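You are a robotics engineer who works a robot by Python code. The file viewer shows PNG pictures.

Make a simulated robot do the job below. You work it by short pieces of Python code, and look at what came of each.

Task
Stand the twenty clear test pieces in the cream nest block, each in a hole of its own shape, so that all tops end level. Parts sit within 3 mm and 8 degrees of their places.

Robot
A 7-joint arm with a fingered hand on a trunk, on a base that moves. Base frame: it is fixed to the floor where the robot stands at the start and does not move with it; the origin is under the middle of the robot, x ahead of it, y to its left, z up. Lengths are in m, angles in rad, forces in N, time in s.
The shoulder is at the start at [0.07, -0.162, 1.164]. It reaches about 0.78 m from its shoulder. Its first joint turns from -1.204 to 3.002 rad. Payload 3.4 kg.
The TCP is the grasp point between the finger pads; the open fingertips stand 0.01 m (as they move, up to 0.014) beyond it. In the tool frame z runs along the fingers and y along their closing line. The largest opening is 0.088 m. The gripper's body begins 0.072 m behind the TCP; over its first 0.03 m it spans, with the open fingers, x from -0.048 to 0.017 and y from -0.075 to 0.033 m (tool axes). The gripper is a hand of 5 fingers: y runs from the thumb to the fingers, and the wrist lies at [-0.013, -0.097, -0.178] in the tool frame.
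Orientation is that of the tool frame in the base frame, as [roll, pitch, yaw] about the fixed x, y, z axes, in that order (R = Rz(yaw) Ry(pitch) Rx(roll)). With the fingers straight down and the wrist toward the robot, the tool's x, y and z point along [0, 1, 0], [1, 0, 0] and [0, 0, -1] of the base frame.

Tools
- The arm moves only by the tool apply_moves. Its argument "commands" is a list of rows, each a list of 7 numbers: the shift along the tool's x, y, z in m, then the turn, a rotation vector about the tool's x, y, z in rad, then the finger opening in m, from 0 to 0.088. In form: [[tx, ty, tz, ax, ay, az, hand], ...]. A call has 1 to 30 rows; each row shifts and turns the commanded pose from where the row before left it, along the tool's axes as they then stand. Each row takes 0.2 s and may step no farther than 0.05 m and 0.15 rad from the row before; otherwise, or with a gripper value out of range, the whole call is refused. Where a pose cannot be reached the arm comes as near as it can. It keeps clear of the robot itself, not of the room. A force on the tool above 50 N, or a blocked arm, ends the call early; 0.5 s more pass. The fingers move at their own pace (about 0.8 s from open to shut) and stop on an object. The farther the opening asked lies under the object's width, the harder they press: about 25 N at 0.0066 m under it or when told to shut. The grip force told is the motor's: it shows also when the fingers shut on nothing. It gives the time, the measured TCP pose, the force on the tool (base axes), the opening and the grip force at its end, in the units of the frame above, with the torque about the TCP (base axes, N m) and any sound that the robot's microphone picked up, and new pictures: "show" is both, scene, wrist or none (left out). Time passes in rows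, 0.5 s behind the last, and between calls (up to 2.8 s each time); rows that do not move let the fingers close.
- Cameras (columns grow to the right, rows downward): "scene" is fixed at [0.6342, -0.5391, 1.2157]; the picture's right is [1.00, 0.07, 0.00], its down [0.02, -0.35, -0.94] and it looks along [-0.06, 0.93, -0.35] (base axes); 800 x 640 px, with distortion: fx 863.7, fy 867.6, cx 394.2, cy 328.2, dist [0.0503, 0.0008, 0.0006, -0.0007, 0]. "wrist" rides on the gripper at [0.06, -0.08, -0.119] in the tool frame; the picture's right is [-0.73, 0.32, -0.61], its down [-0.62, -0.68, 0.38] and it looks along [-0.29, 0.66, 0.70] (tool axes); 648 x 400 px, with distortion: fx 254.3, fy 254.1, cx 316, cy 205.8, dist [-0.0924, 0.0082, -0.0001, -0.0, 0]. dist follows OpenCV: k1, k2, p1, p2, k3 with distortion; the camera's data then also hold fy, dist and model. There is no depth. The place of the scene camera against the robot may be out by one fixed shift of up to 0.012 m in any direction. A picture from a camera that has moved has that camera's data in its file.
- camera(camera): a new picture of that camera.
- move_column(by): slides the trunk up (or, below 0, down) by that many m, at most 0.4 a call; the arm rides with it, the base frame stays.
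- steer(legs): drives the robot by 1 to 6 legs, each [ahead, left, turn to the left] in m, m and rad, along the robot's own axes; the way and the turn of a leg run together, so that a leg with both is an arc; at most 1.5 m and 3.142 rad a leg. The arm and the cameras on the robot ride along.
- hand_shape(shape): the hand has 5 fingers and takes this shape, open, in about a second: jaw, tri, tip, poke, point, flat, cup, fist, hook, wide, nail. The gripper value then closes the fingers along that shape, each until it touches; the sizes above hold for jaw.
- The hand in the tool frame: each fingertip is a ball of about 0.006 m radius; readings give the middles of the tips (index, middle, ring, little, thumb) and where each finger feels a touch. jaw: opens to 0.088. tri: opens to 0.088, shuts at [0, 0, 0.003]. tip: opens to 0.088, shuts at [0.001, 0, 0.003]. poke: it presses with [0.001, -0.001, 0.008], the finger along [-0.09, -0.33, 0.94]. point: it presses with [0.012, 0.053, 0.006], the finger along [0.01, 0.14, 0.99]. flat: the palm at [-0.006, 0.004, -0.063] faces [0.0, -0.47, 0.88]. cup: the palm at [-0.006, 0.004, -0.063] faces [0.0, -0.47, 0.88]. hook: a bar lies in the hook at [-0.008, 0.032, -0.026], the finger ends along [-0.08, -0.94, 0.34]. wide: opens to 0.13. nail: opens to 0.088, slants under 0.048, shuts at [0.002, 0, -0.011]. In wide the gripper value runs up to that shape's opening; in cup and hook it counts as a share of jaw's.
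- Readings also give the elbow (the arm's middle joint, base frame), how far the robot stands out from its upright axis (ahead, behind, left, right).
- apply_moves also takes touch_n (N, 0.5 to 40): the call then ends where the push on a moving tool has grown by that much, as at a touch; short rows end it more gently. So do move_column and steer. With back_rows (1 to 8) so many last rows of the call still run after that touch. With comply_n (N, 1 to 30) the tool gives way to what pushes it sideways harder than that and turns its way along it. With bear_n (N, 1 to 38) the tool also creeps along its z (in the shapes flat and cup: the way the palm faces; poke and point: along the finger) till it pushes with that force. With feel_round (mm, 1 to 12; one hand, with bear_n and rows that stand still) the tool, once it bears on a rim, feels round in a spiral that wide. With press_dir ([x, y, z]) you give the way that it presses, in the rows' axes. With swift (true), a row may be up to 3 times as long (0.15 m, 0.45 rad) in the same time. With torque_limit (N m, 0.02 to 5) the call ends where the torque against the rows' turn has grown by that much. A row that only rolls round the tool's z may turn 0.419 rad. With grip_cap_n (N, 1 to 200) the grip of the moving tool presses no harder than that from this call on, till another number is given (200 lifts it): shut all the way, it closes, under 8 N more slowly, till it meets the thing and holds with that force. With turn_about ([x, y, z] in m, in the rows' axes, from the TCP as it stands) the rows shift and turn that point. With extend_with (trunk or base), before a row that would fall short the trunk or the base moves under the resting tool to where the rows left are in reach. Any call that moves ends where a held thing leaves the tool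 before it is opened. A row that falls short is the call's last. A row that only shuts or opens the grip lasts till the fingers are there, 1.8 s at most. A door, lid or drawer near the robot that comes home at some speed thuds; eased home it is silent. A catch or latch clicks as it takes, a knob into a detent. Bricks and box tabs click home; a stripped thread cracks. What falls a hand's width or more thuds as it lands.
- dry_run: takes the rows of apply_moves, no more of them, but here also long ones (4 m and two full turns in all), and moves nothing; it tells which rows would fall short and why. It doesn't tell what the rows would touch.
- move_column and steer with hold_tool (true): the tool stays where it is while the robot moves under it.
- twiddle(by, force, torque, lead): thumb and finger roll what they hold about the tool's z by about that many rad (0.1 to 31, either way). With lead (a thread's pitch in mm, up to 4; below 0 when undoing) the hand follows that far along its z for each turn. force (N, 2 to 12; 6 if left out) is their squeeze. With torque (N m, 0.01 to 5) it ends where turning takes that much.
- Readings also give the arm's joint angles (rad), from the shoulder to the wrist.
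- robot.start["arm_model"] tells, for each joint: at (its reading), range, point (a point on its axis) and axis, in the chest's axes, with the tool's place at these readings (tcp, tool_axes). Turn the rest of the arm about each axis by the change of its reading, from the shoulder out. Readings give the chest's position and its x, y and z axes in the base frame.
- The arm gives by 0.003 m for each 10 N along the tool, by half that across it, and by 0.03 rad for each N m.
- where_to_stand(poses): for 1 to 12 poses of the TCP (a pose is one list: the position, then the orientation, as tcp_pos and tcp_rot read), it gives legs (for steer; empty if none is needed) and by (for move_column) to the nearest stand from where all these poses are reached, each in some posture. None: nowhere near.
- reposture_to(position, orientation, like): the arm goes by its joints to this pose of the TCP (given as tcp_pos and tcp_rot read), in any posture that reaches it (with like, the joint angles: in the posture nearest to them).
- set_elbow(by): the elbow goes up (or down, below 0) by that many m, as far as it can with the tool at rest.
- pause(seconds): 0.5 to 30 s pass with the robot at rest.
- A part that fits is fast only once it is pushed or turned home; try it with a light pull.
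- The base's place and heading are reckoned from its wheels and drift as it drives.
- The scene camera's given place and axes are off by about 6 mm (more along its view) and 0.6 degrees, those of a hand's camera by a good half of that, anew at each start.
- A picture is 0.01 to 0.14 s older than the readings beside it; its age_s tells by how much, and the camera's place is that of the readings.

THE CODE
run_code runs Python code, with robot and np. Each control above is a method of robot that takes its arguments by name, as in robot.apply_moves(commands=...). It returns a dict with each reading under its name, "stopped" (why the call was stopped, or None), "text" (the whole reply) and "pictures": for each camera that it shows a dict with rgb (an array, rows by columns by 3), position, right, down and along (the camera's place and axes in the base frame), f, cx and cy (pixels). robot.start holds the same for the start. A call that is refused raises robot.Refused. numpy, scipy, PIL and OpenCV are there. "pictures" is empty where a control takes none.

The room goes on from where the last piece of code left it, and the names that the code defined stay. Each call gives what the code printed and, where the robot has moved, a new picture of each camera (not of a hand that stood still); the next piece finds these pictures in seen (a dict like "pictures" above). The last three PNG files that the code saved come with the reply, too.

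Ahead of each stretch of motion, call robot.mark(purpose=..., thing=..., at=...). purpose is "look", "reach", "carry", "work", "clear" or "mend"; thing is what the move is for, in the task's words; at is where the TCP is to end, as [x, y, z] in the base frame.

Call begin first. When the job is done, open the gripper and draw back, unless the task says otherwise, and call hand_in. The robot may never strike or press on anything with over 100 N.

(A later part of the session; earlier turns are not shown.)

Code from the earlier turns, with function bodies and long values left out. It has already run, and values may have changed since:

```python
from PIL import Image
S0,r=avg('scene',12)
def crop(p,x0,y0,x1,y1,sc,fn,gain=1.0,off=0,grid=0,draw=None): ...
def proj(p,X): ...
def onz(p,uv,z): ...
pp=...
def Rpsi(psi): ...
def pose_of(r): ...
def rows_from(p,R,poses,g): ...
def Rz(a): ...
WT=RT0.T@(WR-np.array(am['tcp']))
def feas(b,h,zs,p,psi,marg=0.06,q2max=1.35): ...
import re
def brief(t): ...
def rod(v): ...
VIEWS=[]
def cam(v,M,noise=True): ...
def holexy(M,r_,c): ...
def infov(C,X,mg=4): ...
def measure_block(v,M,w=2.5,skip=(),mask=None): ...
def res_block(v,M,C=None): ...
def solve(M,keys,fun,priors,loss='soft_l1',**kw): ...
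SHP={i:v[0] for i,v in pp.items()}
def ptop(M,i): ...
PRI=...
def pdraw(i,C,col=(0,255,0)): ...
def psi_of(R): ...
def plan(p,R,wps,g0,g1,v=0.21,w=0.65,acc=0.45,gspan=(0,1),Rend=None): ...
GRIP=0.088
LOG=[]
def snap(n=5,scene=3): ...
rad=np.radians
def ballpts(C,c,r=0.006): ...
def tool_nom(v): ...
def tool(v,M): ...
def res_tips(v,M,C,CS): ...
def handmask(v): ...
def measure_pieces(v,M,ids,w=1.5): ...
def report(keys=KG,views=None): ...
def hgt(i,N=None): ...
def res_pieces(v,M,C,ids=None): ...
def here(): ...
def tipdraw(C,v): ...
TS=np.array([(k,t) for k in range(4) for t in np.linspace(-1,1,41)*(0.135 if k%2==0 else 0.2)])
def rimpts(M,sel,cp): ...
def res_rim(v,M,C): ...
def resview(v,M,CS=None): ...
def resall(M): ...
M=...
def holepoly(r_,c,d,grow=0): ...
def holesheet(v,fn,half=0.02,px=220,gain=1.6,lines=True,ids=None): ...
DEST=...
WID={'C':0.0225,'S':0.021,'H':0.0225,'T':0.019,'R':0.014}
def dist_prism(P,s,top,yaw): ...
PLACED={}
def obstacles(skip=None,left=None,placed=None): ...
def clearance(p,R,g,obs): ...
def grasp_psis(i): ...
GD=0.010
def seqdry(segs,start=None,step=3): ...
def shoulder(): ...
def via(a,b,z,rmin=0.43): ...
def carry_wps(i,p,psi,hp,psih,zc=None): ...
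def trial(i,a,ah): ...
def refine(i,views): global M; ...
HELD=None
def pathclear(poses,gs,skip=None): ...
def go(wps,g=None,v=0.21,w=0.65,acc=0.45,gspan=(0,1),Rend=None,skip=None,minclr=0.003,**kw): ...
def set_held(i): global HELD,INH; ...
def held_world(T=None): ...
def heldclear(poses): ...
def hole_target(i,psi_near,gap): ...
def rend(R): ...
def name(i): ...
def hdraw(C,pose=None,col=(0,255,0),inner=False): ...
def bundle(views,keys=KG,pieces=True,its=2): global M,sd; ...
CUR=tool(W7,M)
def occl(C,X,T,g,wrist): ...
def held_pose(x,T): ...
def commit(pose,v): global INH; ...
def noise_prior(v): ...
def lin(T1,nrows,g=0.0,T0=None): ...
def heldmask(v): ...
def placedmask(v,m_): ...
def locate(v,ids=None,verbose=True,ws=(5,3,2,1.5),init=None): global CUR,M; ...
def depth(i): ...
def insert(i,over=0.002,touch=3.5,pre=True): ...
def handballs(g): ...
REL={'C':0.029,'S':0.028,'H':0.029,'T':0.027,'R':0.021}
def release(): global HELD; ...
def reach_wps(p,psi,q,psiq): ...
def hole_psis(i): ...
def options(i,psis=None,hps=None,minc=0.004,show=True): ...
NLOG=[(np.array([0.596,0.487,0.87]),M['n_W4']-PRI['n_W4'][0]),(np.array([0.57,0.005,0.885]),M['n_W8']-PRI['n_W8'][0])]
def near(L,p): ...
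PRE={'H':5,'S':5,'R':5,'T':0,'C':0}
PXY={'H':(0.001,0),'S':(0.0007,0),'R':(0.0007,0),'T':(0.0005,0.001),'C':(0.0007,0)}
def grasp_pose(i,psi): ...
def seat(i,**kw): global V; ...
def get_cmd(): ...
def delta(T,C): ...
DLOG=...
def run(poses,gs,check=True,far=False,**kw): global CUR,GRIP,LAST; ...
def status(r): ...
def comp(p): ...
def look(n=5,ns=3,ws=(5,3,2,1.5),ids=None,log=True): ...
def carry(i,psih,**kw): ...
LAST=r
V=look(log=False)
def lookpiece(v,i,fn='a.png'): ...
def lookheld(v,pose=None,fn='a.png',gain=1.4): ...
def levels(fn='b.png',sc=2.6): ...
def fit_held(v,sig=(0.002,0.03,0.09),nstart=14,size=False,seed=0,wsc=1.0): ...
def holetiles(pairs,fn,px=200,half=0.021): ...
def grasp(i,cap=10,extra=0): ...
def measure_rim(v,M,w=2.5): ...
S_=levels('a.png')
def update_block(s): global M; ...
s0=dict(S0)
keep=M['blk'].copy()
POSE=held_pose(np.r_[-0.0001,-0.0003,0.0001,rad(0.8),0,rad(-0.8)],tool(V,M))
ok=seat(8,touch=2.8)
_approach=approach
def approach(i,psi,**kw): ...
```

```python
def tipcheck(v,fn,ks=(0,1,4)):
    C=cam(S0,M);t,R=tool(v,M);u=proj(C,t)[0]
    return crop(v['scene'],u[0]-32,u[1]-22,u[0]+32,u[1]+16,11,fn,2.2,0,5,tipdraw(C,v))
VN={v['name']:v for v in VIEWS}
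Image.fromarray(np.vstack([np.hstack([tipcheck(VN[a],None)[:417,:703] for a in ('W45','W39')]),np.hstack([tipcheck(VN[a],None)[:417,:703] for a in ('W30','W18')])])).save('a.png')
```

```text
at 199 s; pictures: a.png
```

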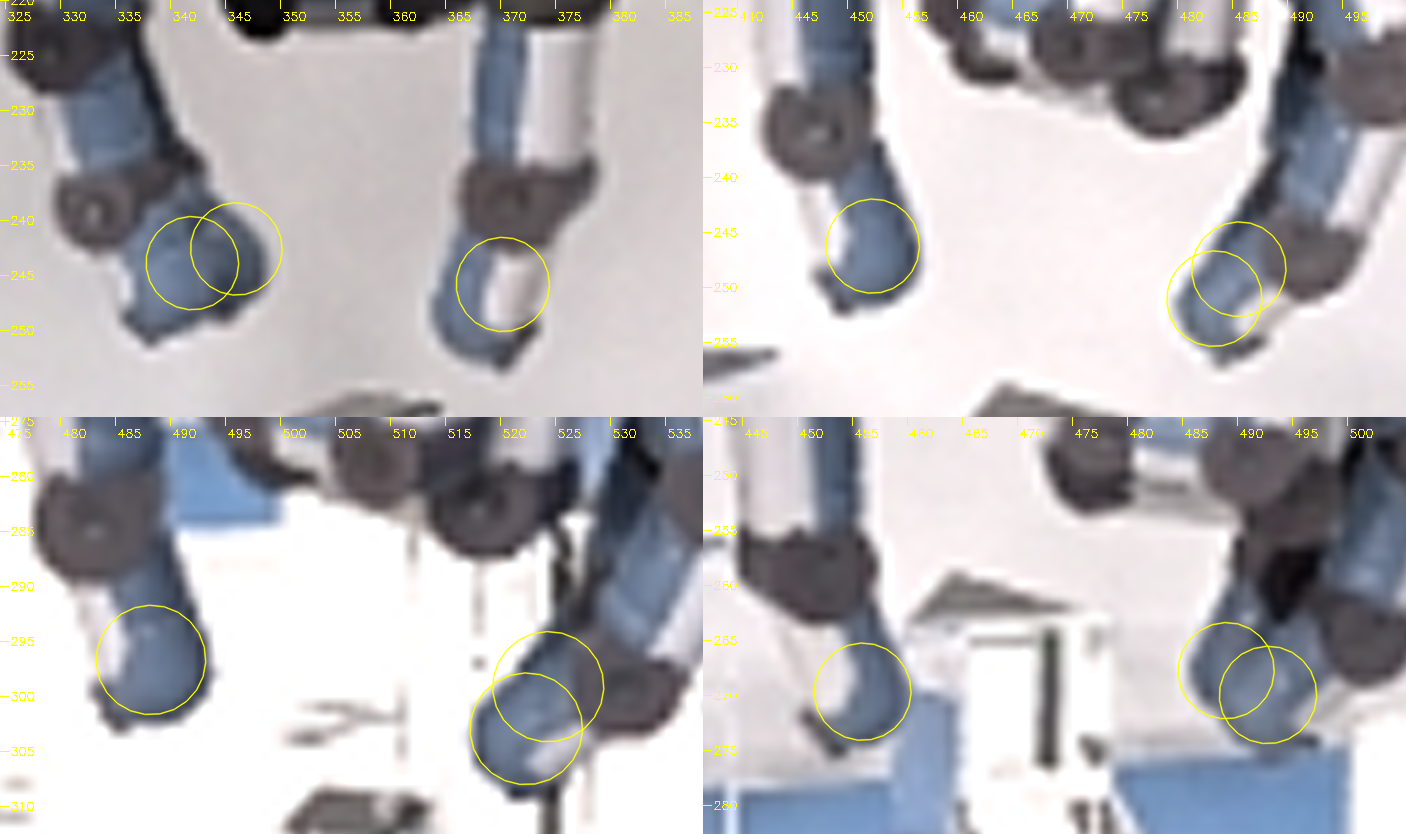

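```python
def with_tips(v,tips):
    global M,CUR
    v['tips']=tips;k='n_'+v['name']
    for it in range(2):
        M,s_,o=solve(M,[k],lambda N:np.r_[resview(v,N),np.tile(res_tips(v,N,cam(v,N),cam(S0,N))/0.5,3)],PRI);measure_rim(v,M,2);measure_pieces(v,M,v['ids'],1.5)
    CUR=tool(v,M);print('n',np.round(M[k]*1e3,1),'tcp',CUR[0],'psi %.2f'%np.degrees(psi_of(CUR[1])),'tips',res_tips(v,M,cam(v,M),cam(S0,M)).round(1),'med %.2f'%np.median(np.abs(resview(v,M))))
    DLOG[-1]=(CUR[0].copy(),delta(CUR,get_cmd()));NLOG[-1]=(CUR[0].copy(),M[k]-PRI[k][0])
with_tips(V,{4:(368.0,248.0),1:(345.0,245.0)});refine(1,[V,S0])
grasp(1);carry(1,14)
```

```text
n [-0.1  2.8 -0.1  2.9  3.3 -3.4] tcp [0.4853 0.6476 0.8947] psi 156.61 tips [ 1.3  0.   0.2 -0.3] med 0.39
piece 1 [0.4843 0.6484] yaw 157.9 change [-0.3  0.  -0.3] sd [0.1 0.2 0.8]
clear (1, None) own 7.0
t 201.9 F [-0.3, -0.8, 0.0] open 0.0111 gf 10.3 q [1.335, -0.154, -1.611, 0.707, 2.077, -1.374, -1.606] | stop:  ['touch: [[0.0081, 0.0069, 0.0037], [-0.0077, 0.0074, 0.0035], -, -, [0.0, -0.0071, 0.002]]']
rows 24 clear hand 43.8 piece 7.0 8 8
t 207.9 F [0.2, -1.2, 0.0] open 0.0106 gf 9.9 q [1.7, 1.695, -1.93, 1.538, 1.557, -0.695, 0.009] | stop:  ['touch: [[0.0067, 0.0069, 0.0032], [-0.0066, 0.0071, 0.0032], -, -, [-0.0002, -0.0072, 0.0025]]']
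W46 edges 145 0 0 med 0.32 n [ 1.2 -7.2 -0.3 -1.8  1.7 -1.9] sd [0.3 0.3 0.3] tcp [ 0.6941 -0.027   0.9075] psi 13.82  vs aim mm [ 0.8 -1.7 -0.8] mrad [0.5 3.8 3.1]
   true - commanded [ 1.5 -4.5 -0.5  0.3  4.8  0.1]
  fit -1143.2 shift [ 0.2 -0.1  1.3] turn [-0.9  1.7  0.7]  foot [-1.  -2.7  9.6]
  fit -1141.4 shift [0.2 0.9 1. ] turn [-2.1  1.6  0.6]  foot [-0.8 -2.9  9.3]
  fit -1097.8 shift [0.2 0.6 1.5] turn [-1.6  0.8  0.4]  foot [-0.1 -2.8  9.7]
in hand [ -0.    0.6 -10.8] tilt in hand deg [0.5 1.9] | foot - hole mm [-1.  -2.7  9.6] tilt deg [1.9 0.9] yaw err 0.8
at 208 s; pictures: scene, wrist, a.png
```

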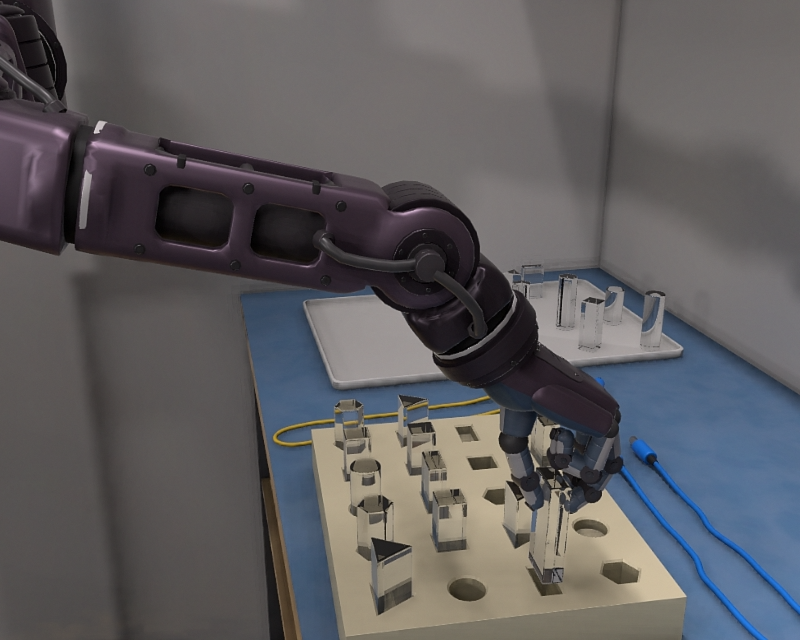

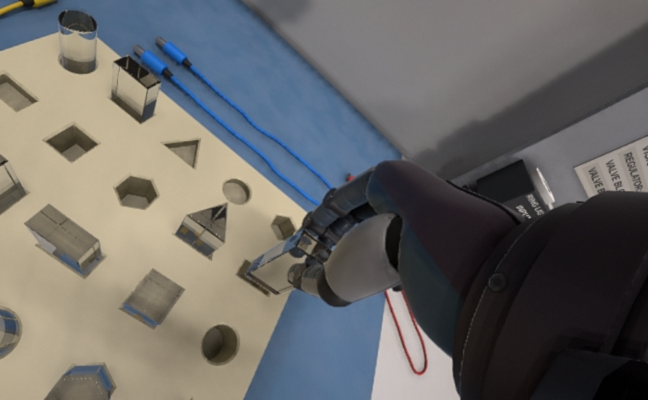

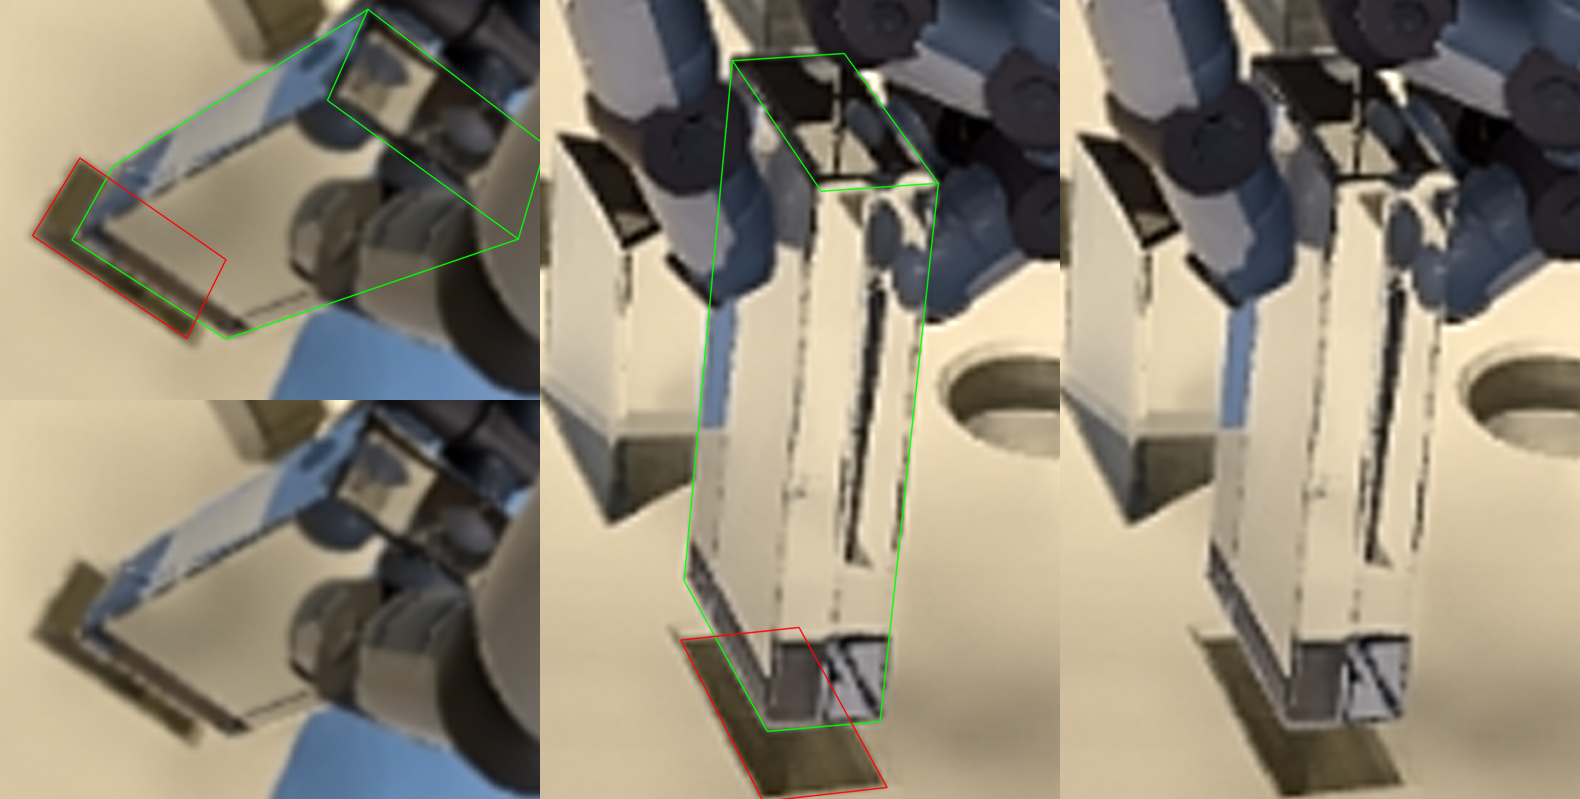

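```python
def carry_wps(i,p,psi,hp,psih,zc=None):
    ztop=max([ptop(M,j)[2] for j in pp if j not in PLACED and j!=i]+[M['blk'][3]+0.038]);zc=zc or ztop+hgt(i)-GD+0.022
    return [(np.r_[p[:2],zc-0.012],psi),(np.r_[p[:2],zc+0.006],psi),(via(p,hp,zc+0.006),(psi+psih)/2),(np.r_[hp[:2],zc+0.004],psih),(np.r_[hp[:2],zc-0.025],psih),(hp,psih)]
ok=seat(1)
if ok:
    release();approach(14,0)
else: lookheld(V)
```

```text
t 210.7 F [0.6, 0.4, 0.5] open 0.0103 gf 9.4 q [1.616, 1.665, -2.033, 1.517, 1.569, -0.471, 0.042] | stop: stopped in row 10: the force on the tool changed by as much  ['touch: [[0.0072, 0.0073, 0.0028], [-0.0077, 0.0067, 0.003], -, -, [0.0006, -0.0064, 0.0014]]']
W47 edges 104 0 0 med 0.30 n [ 2.2 -6.1 -1.6 -0.2 -0.4 -1.3] sd [0.3 0.4 0.2] tcp [ 0.6927 -0.0258  0.8637] psi 12.88  vs aim mm [-0.3 -0.5  1.6] mrad [ 1.7 -2.6 -1.4]
top over block 37.7 mm
clearance at release (np.float64(0.03569933379665864), 8)
t 212.7 F [-0.4, 0.5, -0.7] open 0.0207 gf 0.1 q [1.642, 1.702, -1.951, 1.555, 1.541, -0.579, 0.051] | stop:  []
rows 17 clearance 15.1 mm 14
t 216.9 F [0.1, 0.2, -1.1] open 0.0384 gf 0.0 q [1.503, 0.089, -1.834, 0.99, 0.995, -1.201, 1.513] | stop:  []
W48 edges 0 55 226 med 0.48 n [ 1.2  2.  -1.3  4.9 -2.1 -0.1] sd [0.2 0.3 0.2] tcp [0.7155 0.5703 0.886 ] psi 0.01  vs aim mm [ 0.1 -0.5  0.9] mrad [-0.4  3.3  7.3]
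   true - commanded [ 0.6  1.7 -0.1  2.6  3.1  4.2]
piece 14 [0.7154 0.5703] yaw 23.3 change [-0.  -0.5 -1.3] sd [0.1 0.2 1.3]
block 205 edges, change mm/mrad [ 0.01 -0.    0.18 -0.  ] med 0.11
at 217 s; pictures: scene, wrist, a.png
```

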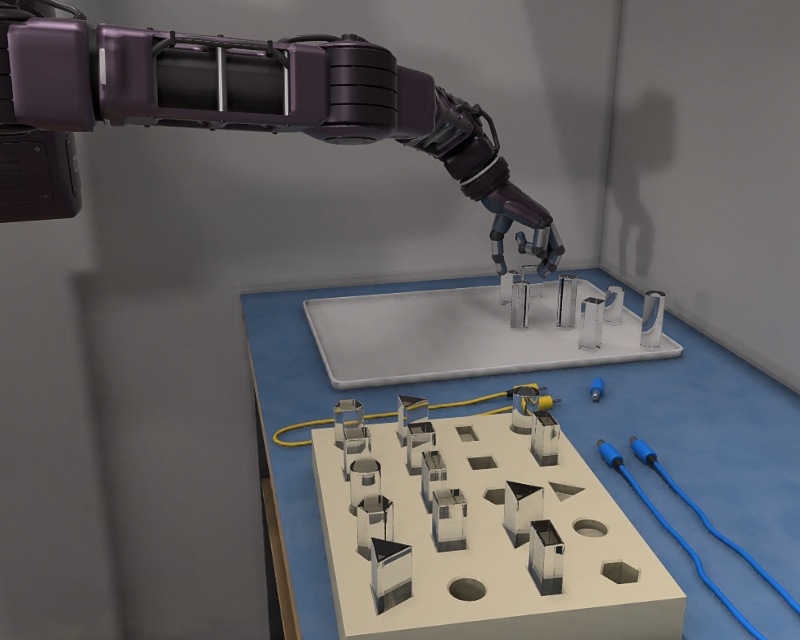

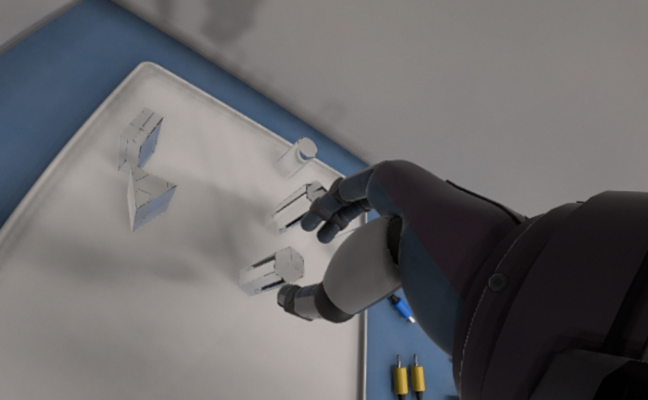

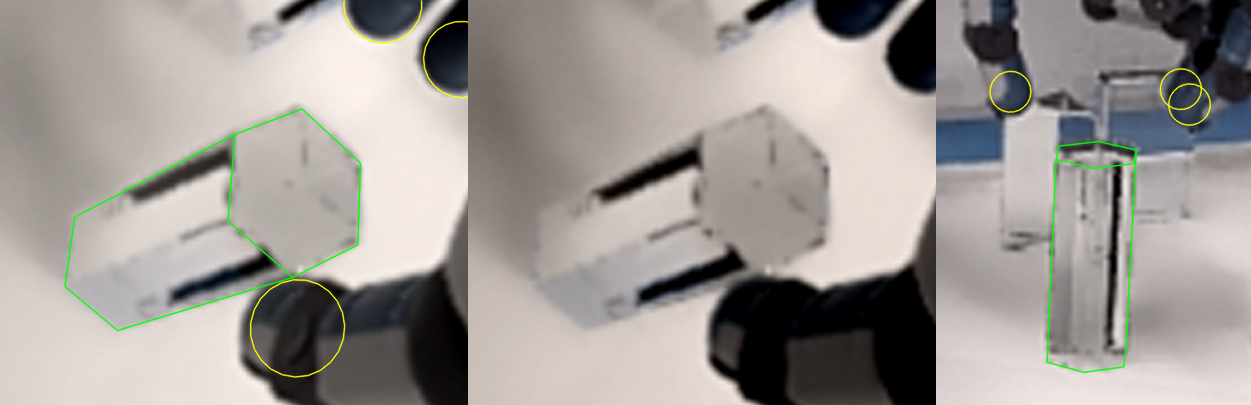

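```python
def grasp(i,cap=10,extra=0,g=None):
    T=grasp_pose(i,psi_of(CUR[1]));A=(T[0]+[0,0,0.012],T[1]);poses=lin(A,2)+[(T[0]+[0,0,0.003],T[1]),T,T];g=g or GRIP
    c=pathclear(poses,g,i);c2=min(clearance(p,R,g,[(i,SHP[i],ptop(M,i),M['p%d'%i][2])])[0] for p,R in poses);print('clear',c,'own %.1f'%(c2*1e3))
    if c[0]<0.002 or c2<0.001: raise RuntimeError('too close')
    r=run(poses+[T]*(1+extra),[g]*4+[g-0.005]+[0.0]*(1+extra),grip_cap_n=cap);set_held(i)
    tl=[l for l in r['text'].split('\n') if l.startswith('touch')]
    if not 0.004<r['opening']<WID[SHP[i]]+0.004 or not tl or tl[0].count('[')<4: raise RuntimeError('grip?')
PRE['H']=2;PXY['H']=(-0.0005,0)
grasp(14,cap=8,g=0.035);carry(14,-13)
```

```text
clear (np.float64(0.0091572083731343), 17) own 4.8
t 219.6 F [0.3, -0.8, -1.9] open 0.0183 gf 8.1 q [1.431, 0.03, -1.841, 0.871, 0.958, -1.196, 1.574] | stop:  ['touch: [[0.0059, 0.013, 0.0032], [-0.0068, 0.0126, 0.0034], -, -, [0.0002, -0.012, 0.0027]]']
rows 19 clear hand 16.5 piece 28.1 17 12
t 224.4 F [-0.1, 0.2, 0.0] open 0.0189 gf 7.6 q [1.826, 1.482, -2.136, 1.48, 1.087, -0.789, 0.927] | stop:  ['touch: [[0.0072, 0.0128, 0.0028], [-0.0061, 0.0114, 0.0033], -, -, [-0.0003, -0.0111, 0.0023]]']
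W49 edges 70 0 0 med 0.19 n [ 1.5 -4.8 -0.2 -0.5  0.9  0.9] sd [0.7 0.5 0.2] tcp [ 0.7479 -0.0134  0.9   ] psi -14.40  vs aim mm [ 0.3 -0.9 -0.3] mrad [-2.9 -3.8 -0.9]
   true - commanded [ 2.6 -4.7  0.3 -3.9  0.6 -0.5]
  fit -1035.9 shift [1.2 0.1 1.9] turn [0.6 1.7 0.7]  foot [ 0.3 -0.5 10.6]
  fit -1035.8 shift [1.2 0.  1.9] turn [0.6 1.7 0.7]  foot [ 0.3 -0.5 10.6]
  fit -1031.5 shift [1.  0.1 2. ] turn [ 0.4  1.7 -0.6]  foot [ 0.  -0.6 10.8]
in hand [  0.8   1.6 -11.4] tilt in hand deg [-0.1  1.8] | foot - hole mm [ 0.3 -0.5 10.6] tilt deg [ 1.5 -0.4] yaw err 0.7
at 224 s; pictures: scene, wrist, a.png
```

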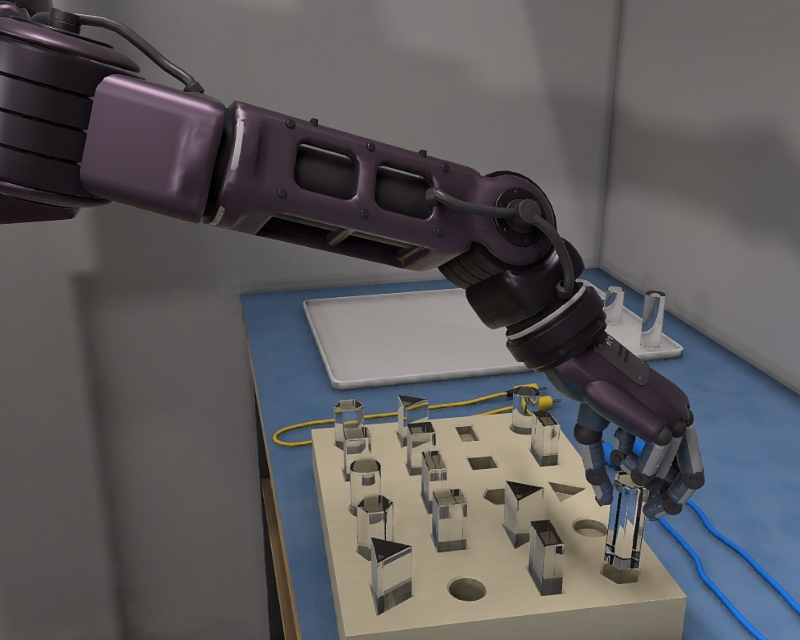

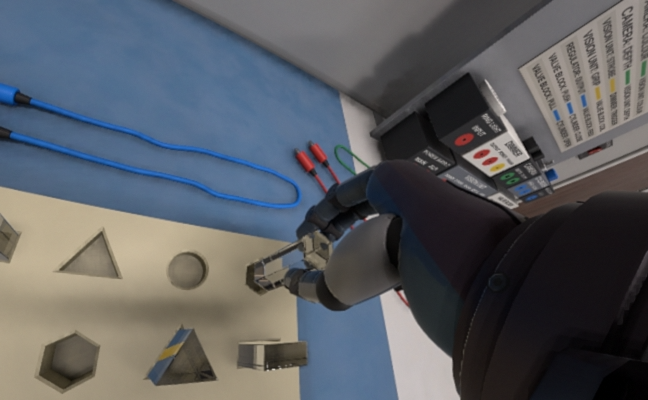

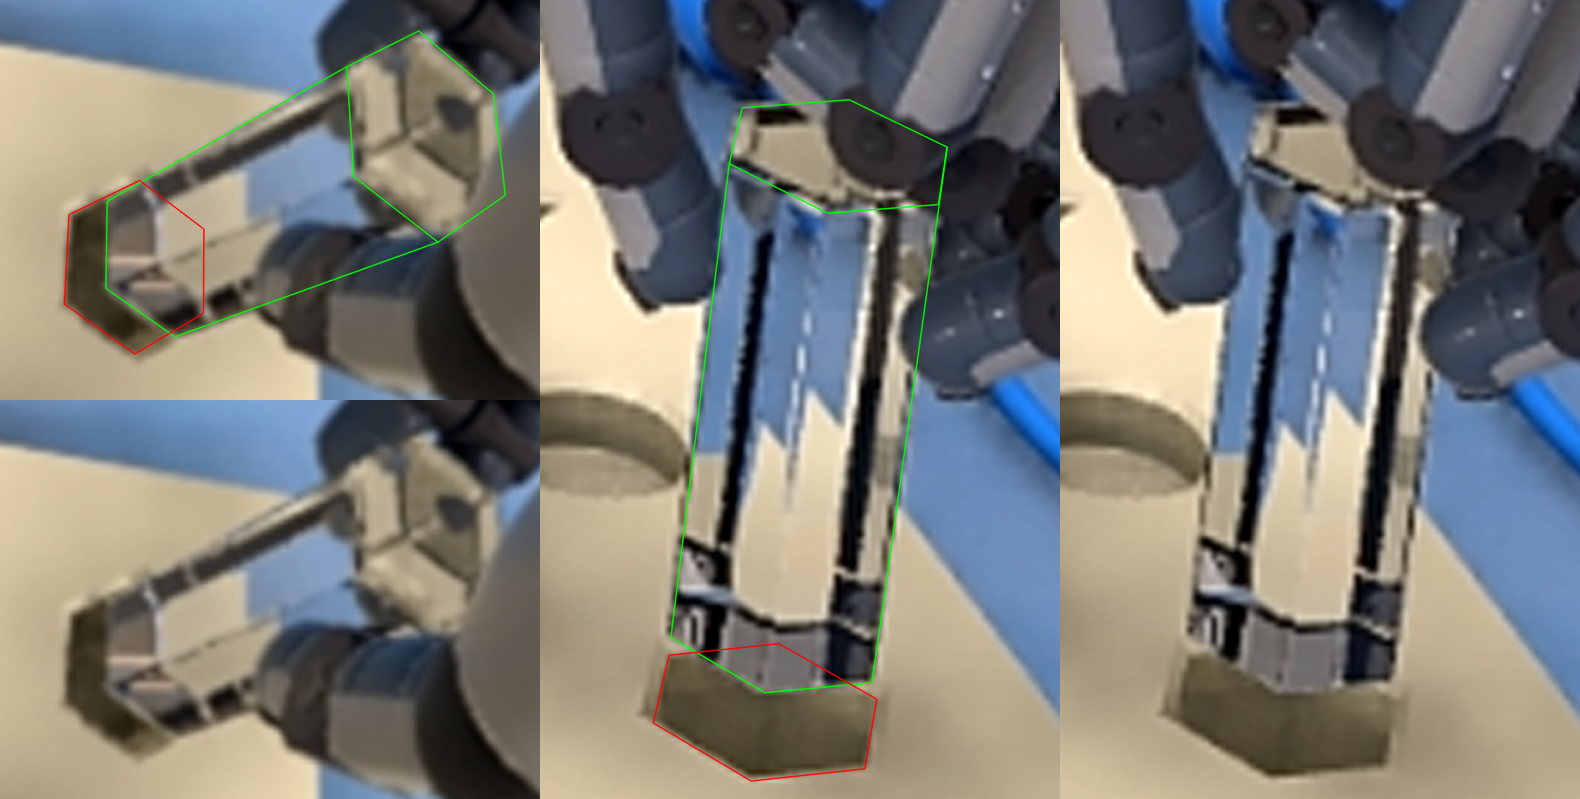

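```python
ok=seat(14)
if not ok: lookheld(V);raise SystemExit
def release(top=0.028):
    global HELD
    i=HELD;p,R=CUR;g=REL[SHP[i]];up=[(p+[0,0,dz],R) for dz in ((0.004,0.016,0.028) if top<0.03 else (0.004,0.018,top-0.012,top))]
    robot.mark(purpose='clear',thing=name(i),at=[float(x) for x in up[-1][0]])
    print('clearance at release',clearance(p,R,g,obstacles(i)))
    run([(p,R)]+up,[g]*(len(up)+1));PLACED[i]=True;HELD=None
release(0.052)
zt=M['tray'][0]-0.003;T_=onz(cam(S0,M),[(241,294),(599,268),(302,640),(800,392)],zt);print(T_)
e=T_[0]-T_[2];e/=np.linalg.norm(e);m=e;n=np.array([m[1],-m[0],0]);b0=np.r_[LAST['robot x, y, heading'][:2],0]
print('edge angle',np.degrees(np.arctan2(n[1],n[0])),'base to table edge',(T_[0]-b0)@n,'to wall',(T_[0]-b0)@m,(T_[1]-b0)@m,'back wall',(T_[1]-b0)@n,LAST['stands out'],LAST['chest position'])
left=[i for i in pp if i not in PLACED]
for i in left: print(i,SHP[i],M['p%d'%i][:2],[(round(a),round(clearance(*grasp_pose(i,rad(a)),WID[SHP[i]]+0.014,obstacles(i))[0]*1e3)) for a in grasp_psis(i)[:: 3 if SHP[i]=='C' else 1] if -70<a<130])
for hd in (55,62,70,80):
  for dn,dm in ((0.012,0.0),(0.012,0.03)):
    for zs in (1.164,1.10):
        b=b0+dn*n+dm*m;h=rad(hd)
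        print(hd,dn,dm,zs,'pieces',[(i,a,int(feas(b,h,zs,ptop(M,i)-[0,0,GD],a).sum())) for i,a in ((13,77),(13,-43),(15,112),(15,-68),(17,6),(18,56),(19,25),(20,15))],'holes',[int(feas(b,h,zs,np.r_[holexy(M,*DEST[i]),0.864],a).sum()) for i,a in ((13,13),(15,13),(17,-15),(18,13),(19,-15),(20,-40))])
```

```text
t 227.0 F [-0.3, 0.0, 0.0] open 0.0193 gf 8.3 q [1.717, 1.445, -2.169, 1.461, 0.981, -0.67, 1.087] | stop: stopped in row 9: the force on the tool changed by as much a ['touch: [[0.0065, 0.0123, 0.0028], [-0.006, 0.0121, 0.003], -, -, [0.0004, -0.0113, 0.0024]]']
W50 edges 51 0 0 med 0.19 n [ 1.4 -5.9 -0.7 -0.1 -1.1  0.3] sd [0.5 0.4 0.2] tcp [ 0.7469 -0.0121  0.863 ] psi -14.95  vs aim mm [0.7 0.5 1.5] mrad [2.1 3.4 1.9]
top over block 37.6 mm
clearance at release (np.float64(0.014706071751047177), 1)
t 229.1 F [-0.5, 0.2, 0.1] open 0.0287 gf 0.1 q [1.813, 1.508, -2.068, 1.522, 1.051, -0.838, 0.939] | stop:  []
[[ 0.2999  0.7026  0.7977]
 [ 0.868   0.8713  0.7977]
 [ 0.524  -0.0517  0.7977]
 [ 1.0201  0.391   0.7977]]
edge angle 16.54639683157118 base to table edge 0.2931490737741667 to wall 0.3107158439606323 0.3106106012147188 back wall 0.8857151435235161 [0.5, 0.261, 0.261, 0.603] [0.1103, 0.3182, 1.1593]
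13 T [0.7098 0.6732] [(-42, 23), (78, -5)]
15 R [0.7419 0.7047] [(110, 25)]
17 H [0.7771 0.5775] [(-49, 21), (11, 27), (71, 35)]
18 S [0.8001 0.5031] [(-33, 30), (57, 28)]
19 C [0.8449 0.6009] [(-60, 24), (-15, 25), (30, 17), (75, 37), (120, 40)]
20 C [0.8771 0.5106] [(-60, 44), (-15, 29), (30, 31), (75, 52), (120, 42)]
55 0.012 0.0 1.164 pieces [(13, 77, 42), (13, -43, 0), (15, 112, 0), (15, -68, 0), (17, 6, 38), (18, 56, 35), (19, 25, 57), (20, 15, 56)] holes [20, 14, 21, 15, 27, 21]
55 0.012 0.0 1.1 pieces [(13, 77, 30), (13, -43, 8), (15, 112, 0), (15, -68, 0), (17, 6, 29), (18, 56, 27), (19, 25, 57), (20, 15, 57)] holes [15, 13, 13, 10, 19, 15]
55 0.012 0.03 1.164 pieces [(13, 77, 37), (13, -43, 15), (15, 112, 0), (15, -68, 0), (17, 6, 36), (18, 56, 33), (19, 25, 57), (20, 15, 57)] holes [20, 14, 21, 16, 28, 23]
55 0.012 0.03 1.1 pieces [(13, 77, 27), (13, -43, 11), (15, 112, 0), (15, -68, 0), (17, 6, 29), (18, 56, 26), (19, 25, 56), (20, 15, 56)] holes [14, 12, 15, 10, 20, 15]
62 0.012 0.0 1.164 pieces [(13, 77, 37), (13, -43, 14), (15, 112, 0), (15, -68, 0), (17, 6, 35), (18, 56, 28), (19, 25, 57), (20, 15, 56)] holes [17, 13, 17, 12, 23, 20]
62 0.012 0.0 1.1 pieces [(13, 77, 26), (13, -43, 11), (15, 112, 0), (15, -68, 0), (17, 6, 27), (18, 56, 20), (19, 25, 47), (20, 15, 47)] holes [10, 10, 12, 8, 17, 13]
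62 0.012 0.03 1.164 pieces [(13, 77, 33), (13, -43, 16), (15, 112, 0), (15, -68, 0), (17, 6, 35), (18, 56, 25), (19, 25, 56), (20, 15, 56)] holes [17, 12, 18, 13, 25, 21]
62 0.012 0.03 1.1 pieces [(13, 77, 25), (13, -43, 12), (15, 112, 0), (15, -68, 0), (17, 6, 27), (18, 56, 19), (19, 25, 44), (20, 15, 47)] holes [11, 9, 12, 8, 17, 14]
70 0.012 0.0 1.164 pieces [(13, 77, 33), (13, -43, 16), (15, 112, 0), (15, -68, 0), (17, 6, 34), (18, 56, 27), (19, 25, 56), (20, 15, 52)] holes [14, 11, 15, 10, 22, 6]
70 0.012 0.0 1.1 pieces [(13, 77, 24), (13, -43, 12), (15, 112, 0), (15, -68, 0), (17, 6, 22), (18, 56, 24), (19, 25, 41), (20, 15, 37)] holes [7, 8, 9, 5, 13, 8]
70 0.012 0.03 1.164 pieces [(13, 77, 29), (13, -43, 16), (15, 112, 0), (15, -68, 0), (17, 6, 28), (18, 56, 27), (19, 25, 57), (20, 15, 49)] holes [7, 10, 15, 10, 17, 7]
70 0.012 0.03 1.1 pieces [(13, 77, 20), (13, -43, 13), (15, 112, 0), (15, -68, 0), (17, 6, 22), (18, 56, 28), (19, 25, 41), (20, 15, 37)] holes [7, 6, 9, 5, 14, 2]
80 0.012 0.0 1.164 pieces [(13, 77, 23), (13, -43, 16), (15, 112, 0), (15, -68, 0), (17, 6, 30), (18, 56, 35), (19, 25, 49), (20, 15, 51)] holes [6, 7, 5, 4, 9, 6]
80 0.012 0.0 1.1 pieces [(13, 77, 18), (13, -43, 13), (15, 112, 13), (15, -68, 0), (17, 6, 25), (18, 56, 24), (19, 25, 33), (20, 15, 44)] holes [1, 3, 5, 2, 2, 1]
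80 0.012 0.03 1.164 pieces [(13, 77, 23), (13, -43, 16), (15, 112, 0), (15, -68, 0), (17, 6, 31), (18, 56, 31), (19, 25, 49), (20, 15, 52)] holes [6, 6, 5, 5, 11, 10]
80 0.012 0.03 1.1 pieces [(13, 77, 18), (13, -43, 13), (15, 112, 12), (15, -68, 0), (17, 6, 30), (18, 56, 22), (19, 25, 34), (20, 15, 43)] holes [1, 2, 0, 0, 2, 1]
at 229 s; pictures: scene, wrist
```

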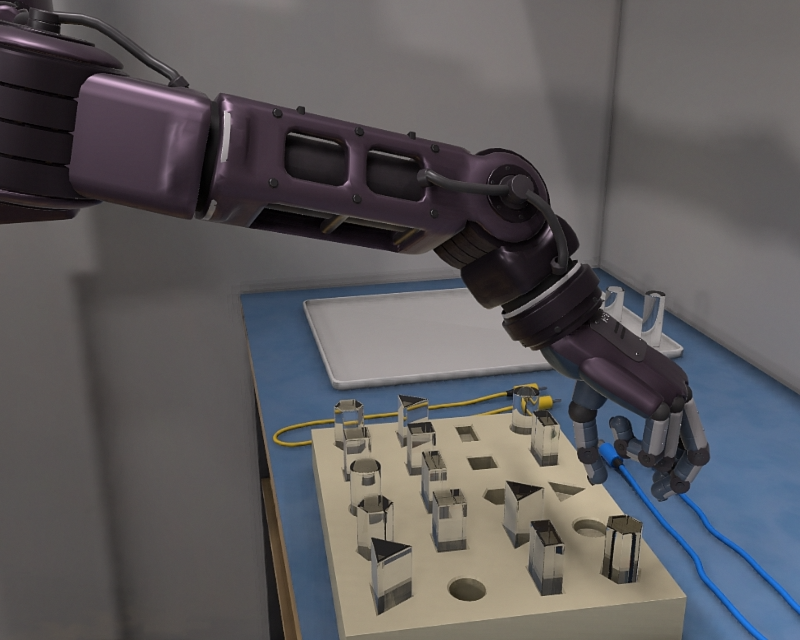

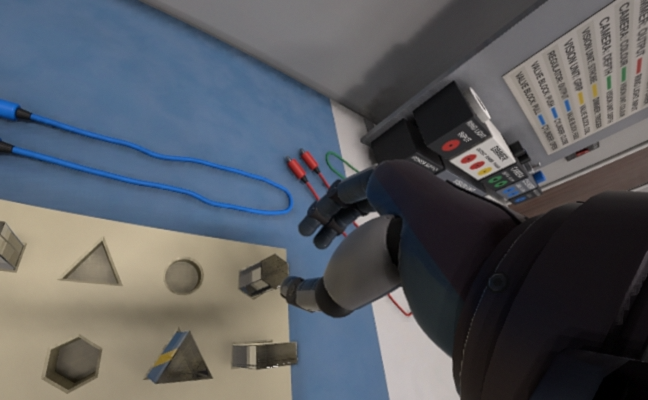

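```python
LEAN={15:rad(14)}
def lean_R(i,a): return Rpsi(a)@rod([0,-LEAN.get(i,0),0])
print('wrist offset with lean',lean_R(15,rad(110))@WT,Rpsi(rad(110))@WT)
def vtest(hd,dn,dm,seq):
    x,y,h0=LAST['robot x, y, heading'];b=b0+dn*n+dm*m;Q=Rz(h0-rad(hd));f=lambda T:(Q@(T[0]-b)+b0,Q@T[1]);finv=lambda T:(Q.T@(T[0]-b0)+b,Q.T@T[1])
    sh=b[:2]+Rz(rad(hd))[:2,:2]@[0.069,-0.16];out=[]
    global shoulder
    keep=shoulder;shoulder=lambda:sh
    try:
      for i,a,ah in seq:
        T=finv(CUR);p=ptop(M,i)-[0,0,GD];h=np.r_[holexy(M,*DEST[i]),0.864];poses=[]
        for wps,Re in (([(p+[0,0,0.06],rad(a))],rend(lean_R(i,rad(a)))),([(p,rad(a))],rend(lean_R(i,rad(a)))),(carry_wps(i,p,rad(a),h+[0,0,0.03],rad(ah)),rend(lean_R(i,rad(ah)))),([(h,rad(ah))],rend(lean_R(i,rad(ah)))),(reach_wps(h+[0,0,0.028],rad(ah),np.array([0.8,0.56,0.89]),rad(25)),None)):
            ps,_=plan(*T,wps,0,0,Rend=Re);ps=ps[1:-1:2]+[ps[-1]];poses+=ps;T=ps[-1]
        if len(poses)>30: poses=poses[:30]
        t=robot.dry_run(commands=rows_from(*CUR,[f(T) for T in poses],0.03))['text']
        out.append((i,a,ah,brief(t),'' if t.startswith('every') else poses[int(re.search(r'\(row (\d+)',t).group(1))-1][0].round(2)))
    finally: shoulder=keep
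    print(hd,dn,dm);[print('  ',o) for o in out]
SEQ=[(18,57,13.6),(17,11,-14),(17,11,46),(20,15,-30),(20,15,10),(19,10,-15),(15,110,13.6),(13,78,13.6)]
vtest(58,0.008,0.018,SEQ);vtest(64,0.008,0.018,SEQ)
```

```text
wrist offset with lean [ 0.0041 -0.1016  0.1756] [ 0.0449 -0.0867  0.1779]
58 0.008 0.018
   (18, 57, 13.6, 'ok', '')
   (17, 11, -14, 'ok', '')
   (17, 11, 46, 'ok', '')
   (20, 15, -30, 'ok', '')
   (20, 15, 10, '24: joint 2, 5 at its end 0.02', array([0.8 , 0.55, 0.9 ]))
   (19, 10, -15, 'ok', '')
   (15, 110, 13.6, 'ok', '')
   (13, 78, 13.6, 'ok', '')
64 0.008 0.018
   (18, 57, 13.6, 'ok', '')
   (17, 11, -14, 'ok', '')
   (17, 11, 46, 'ok', '')
   (20, 15, -30, 'ok', '')
   (20, 15, 10, 'ok', '')
   (19, 10, -15, 'ok', '')
   (15, 110, 13.6, 'ok', '')
   (13, 78, 13.6, 'ok', '')
at 229 s; pictures: scene, wrist
```

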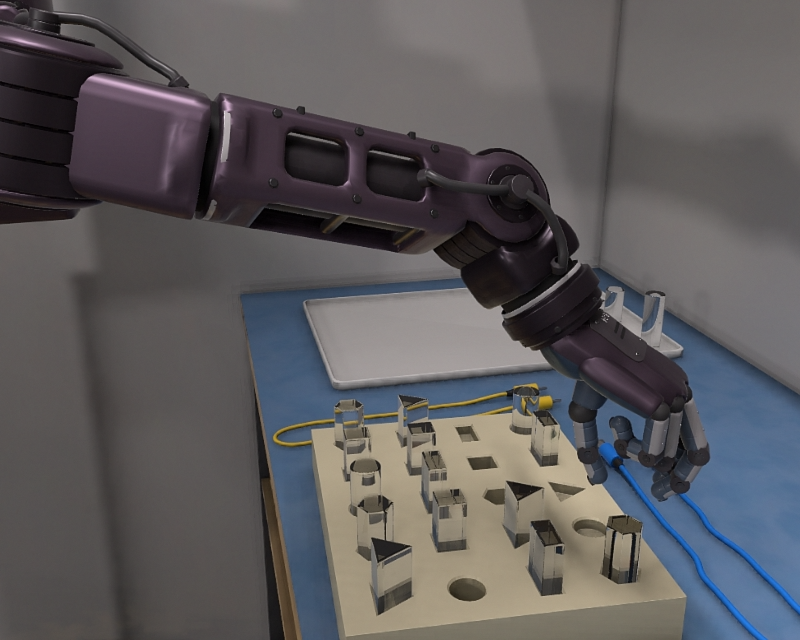

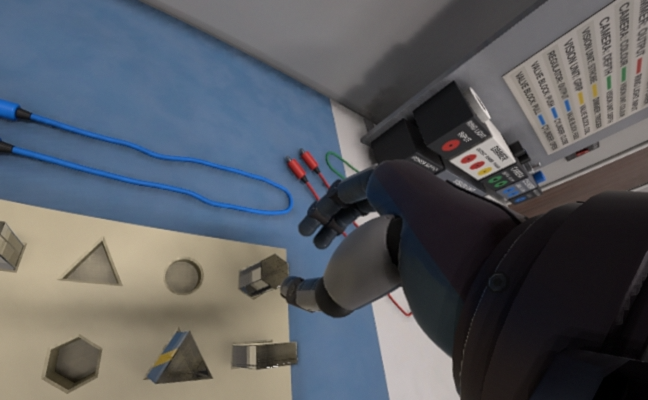

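```python
x,y,h0=LAST['robot x, y, heading'];dth=rad(60)-h0;d=Rz(-h0)@(0.008*n+0.018*m)
Vm=np.array([[np.sin(dth),-(1-np.cos(dth))],[1-np.cos(dth),np.sin(dth)]])/dth;al=np.linalg.solve(Vm,d[:2]);print(al,dth,CUR[0])
robot.mark(purpose='reach',thing=name(18),at=[float(v) for v in ptop(M,18)-[0,0,GD]])
r=robot.steer(legs=[[float(al[0]),float(al[1]),float(dth)]]);LAST=r;status(r);print(r['robot x, y, heading'],r['tcp_pos'])
STAND=2;M['st2']=np.zeros(3);V=snap(6,3);k='n_'+V['name'];M[k]=noise_prior(V)[0];C=cam(V,M)
left=[i for i in pp if i not in PLACED]
Xr=rimpts(M,np.arange(len(TS)),C['position'])[0];ok_=infov(C,Xr)
crop(V,0,0,460,400,2.6,'a.png',1.6,20,20,sum([pdraw(i,C) for i in left],[])+[(u[None],(255,0,0),False) for u in proj(C,Xr[ok_])])
```

```text
[0.0151 0.0132] 0.6461975511965976 [ 0.7469 -0.0121  0.915 ]
t 231.4 F [0.0, 0.3, -0.4] open 0.0287 gf 0.0 q [1.813, 1.508, -2.068, 1.52, 1.049, -0.838, 0.939] | stop:  []
[0.1095, 0.3407, 1.032] [0.8183, 0.4539, 0.9162]
at 231 s; pictures: scene, wrist, a.png
```

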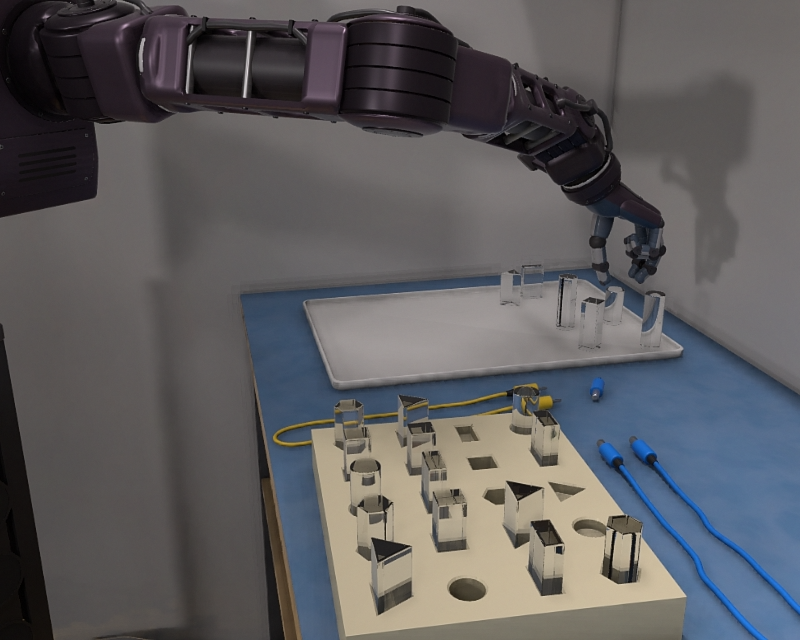

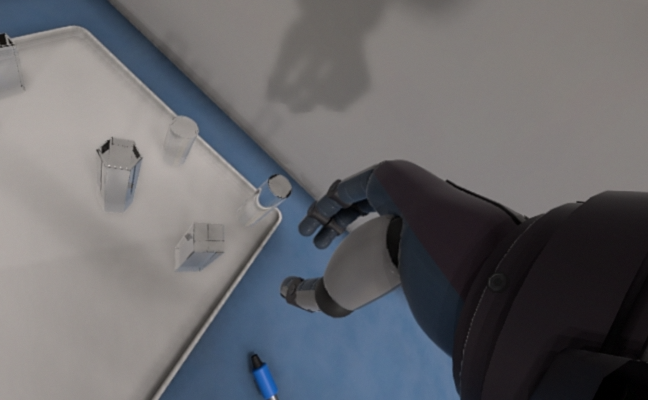

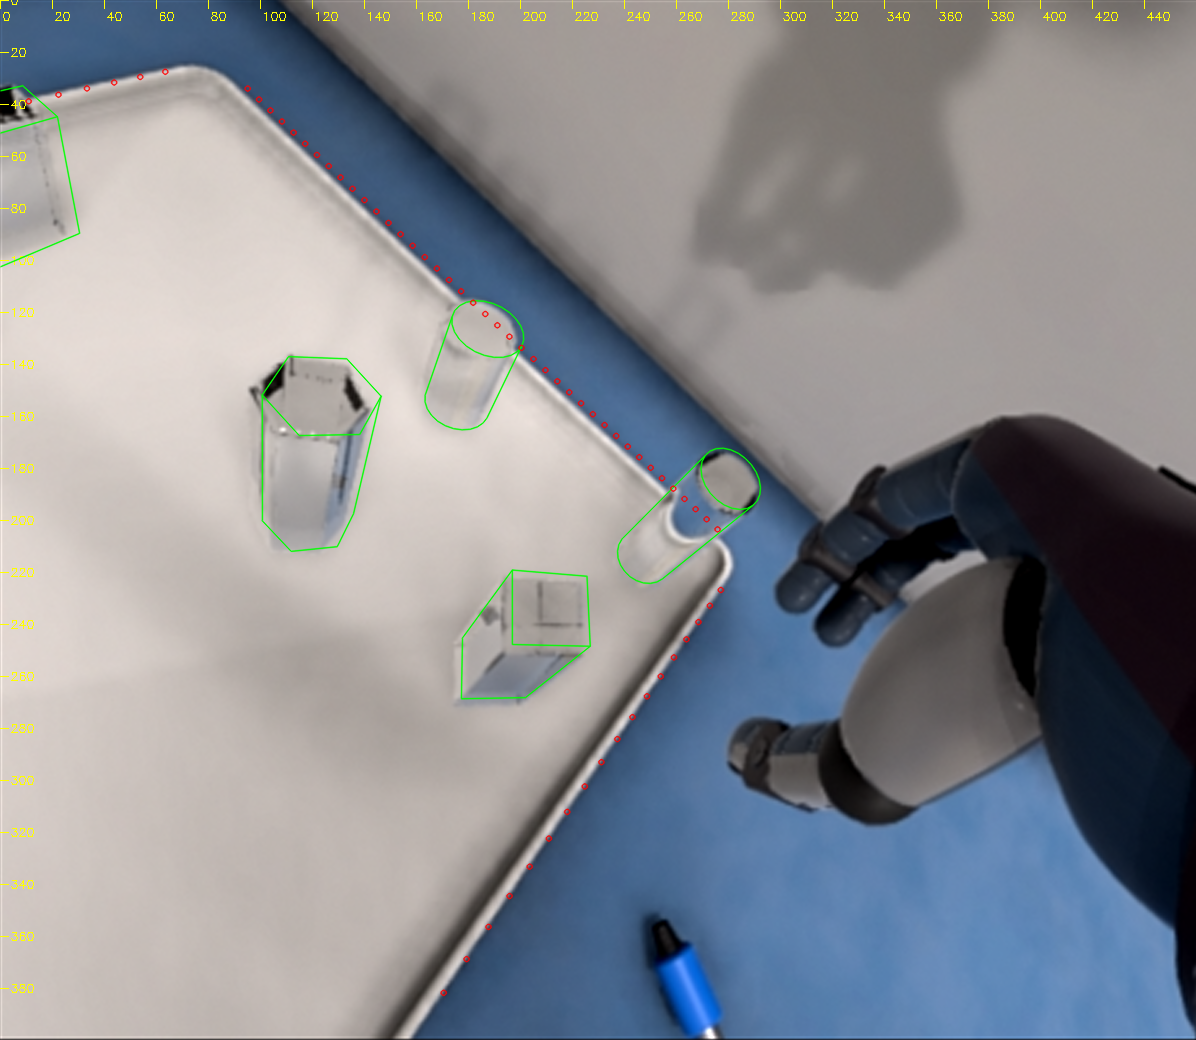

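```python
LOG.append((CUR,[pose_of(LAST)],LAST,None));locate(V,ws=(5,4,3,2,1.5))
dd=delta(CUR,get_cmd());print(np.round(dd*1e3,1))
DLOG=[(np.array([0.68,0.1,0.9]),np.array([0.002,-0.005,-0.001,0,0,0])),(CUR[0].copy(),dd)];NLOG=[(np.array([0.68,0.1,0.9]),np.array([0.002,-0.005,-0.001,0,0,0])),(CUR[0].copy(),M[k]-PRI[k][0])]
for i in (17,18,19,20): refine(i,[V,S0])
p,R=grasp_pose(18,rad(57));approach(18,57,wps=[(np.r_[p[:2]*0.8+CUR[0][:2]*0.2,0.91],rad(50)),(p+[0,0,0.03],psi_of(R))])
```

```text
W51 edges 0 55 219 med 0.51 n [ 1.5  0.6  0.3 -1.4 -4.3 -1.5] sd [0.3 0.3 0.3] tcp [0.8214 0.4547 0.9156] psi 21.31  vs aim mm [ 3.1  0.8 -0.6] mrad [-1.7 -3.4 -3.4]
[ 2.6  1.   0.2 -1.4 -3.5 -3.4]
piece 17 [0.7775 0.5777] yaw 40.5 change [ 0.4  0.2 -0.2] sd [0.1 0.2 1.5]
piece 18 [0.8002 0.5028] yaw 57.6 change [ 0.1 -0.3  0.7] sd [0.1 0.1 0.8]
piece 19 [0.8451 0.6016] yaw -1.0 change [ 0.3  0.7 -1.3] sd [0.2 0.2 5.4]
piece 20 [0.8773 0.5112] yaw -2.5 change [ 0.2  0.6 -0.3] sd [0.1 0.2 3. ]
rows 7 clearance 15.5 mm 18
t 233.2 F [0.4, 0.0, -0.2] open 0.036 gf 0.0 q [1.655, 1.396, -2.037, 1.314, 1.777, -0.559, -0.138] | stop:  []
W52 edges 0 49 246 med 0.45 n [ 2.1  0.7 -0.9 -0.8 -0.8 -1.7] sd [0.3 0.2 0.2] tcp [0.8012 0.5037 0.8835] psi 57.57  vs aim mm [ 0.9  0.9 -1.6] mrad [ 2.5 -1.5 -0.5]
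   true - commanded [ 3.5  2.  -1.5  1.8 -4.5 -3.8]
piece 18 [0.8002 0.5029] yaw 57.7 change [0.  0.1 0.1] sd [0.1 0.1 0.8]
block 176 edges, change mm/mrad [ 0.   -0.02 -0.13 -0.  ] med 0.11
at 233 s; pictures: scene, wrist, a.png
```

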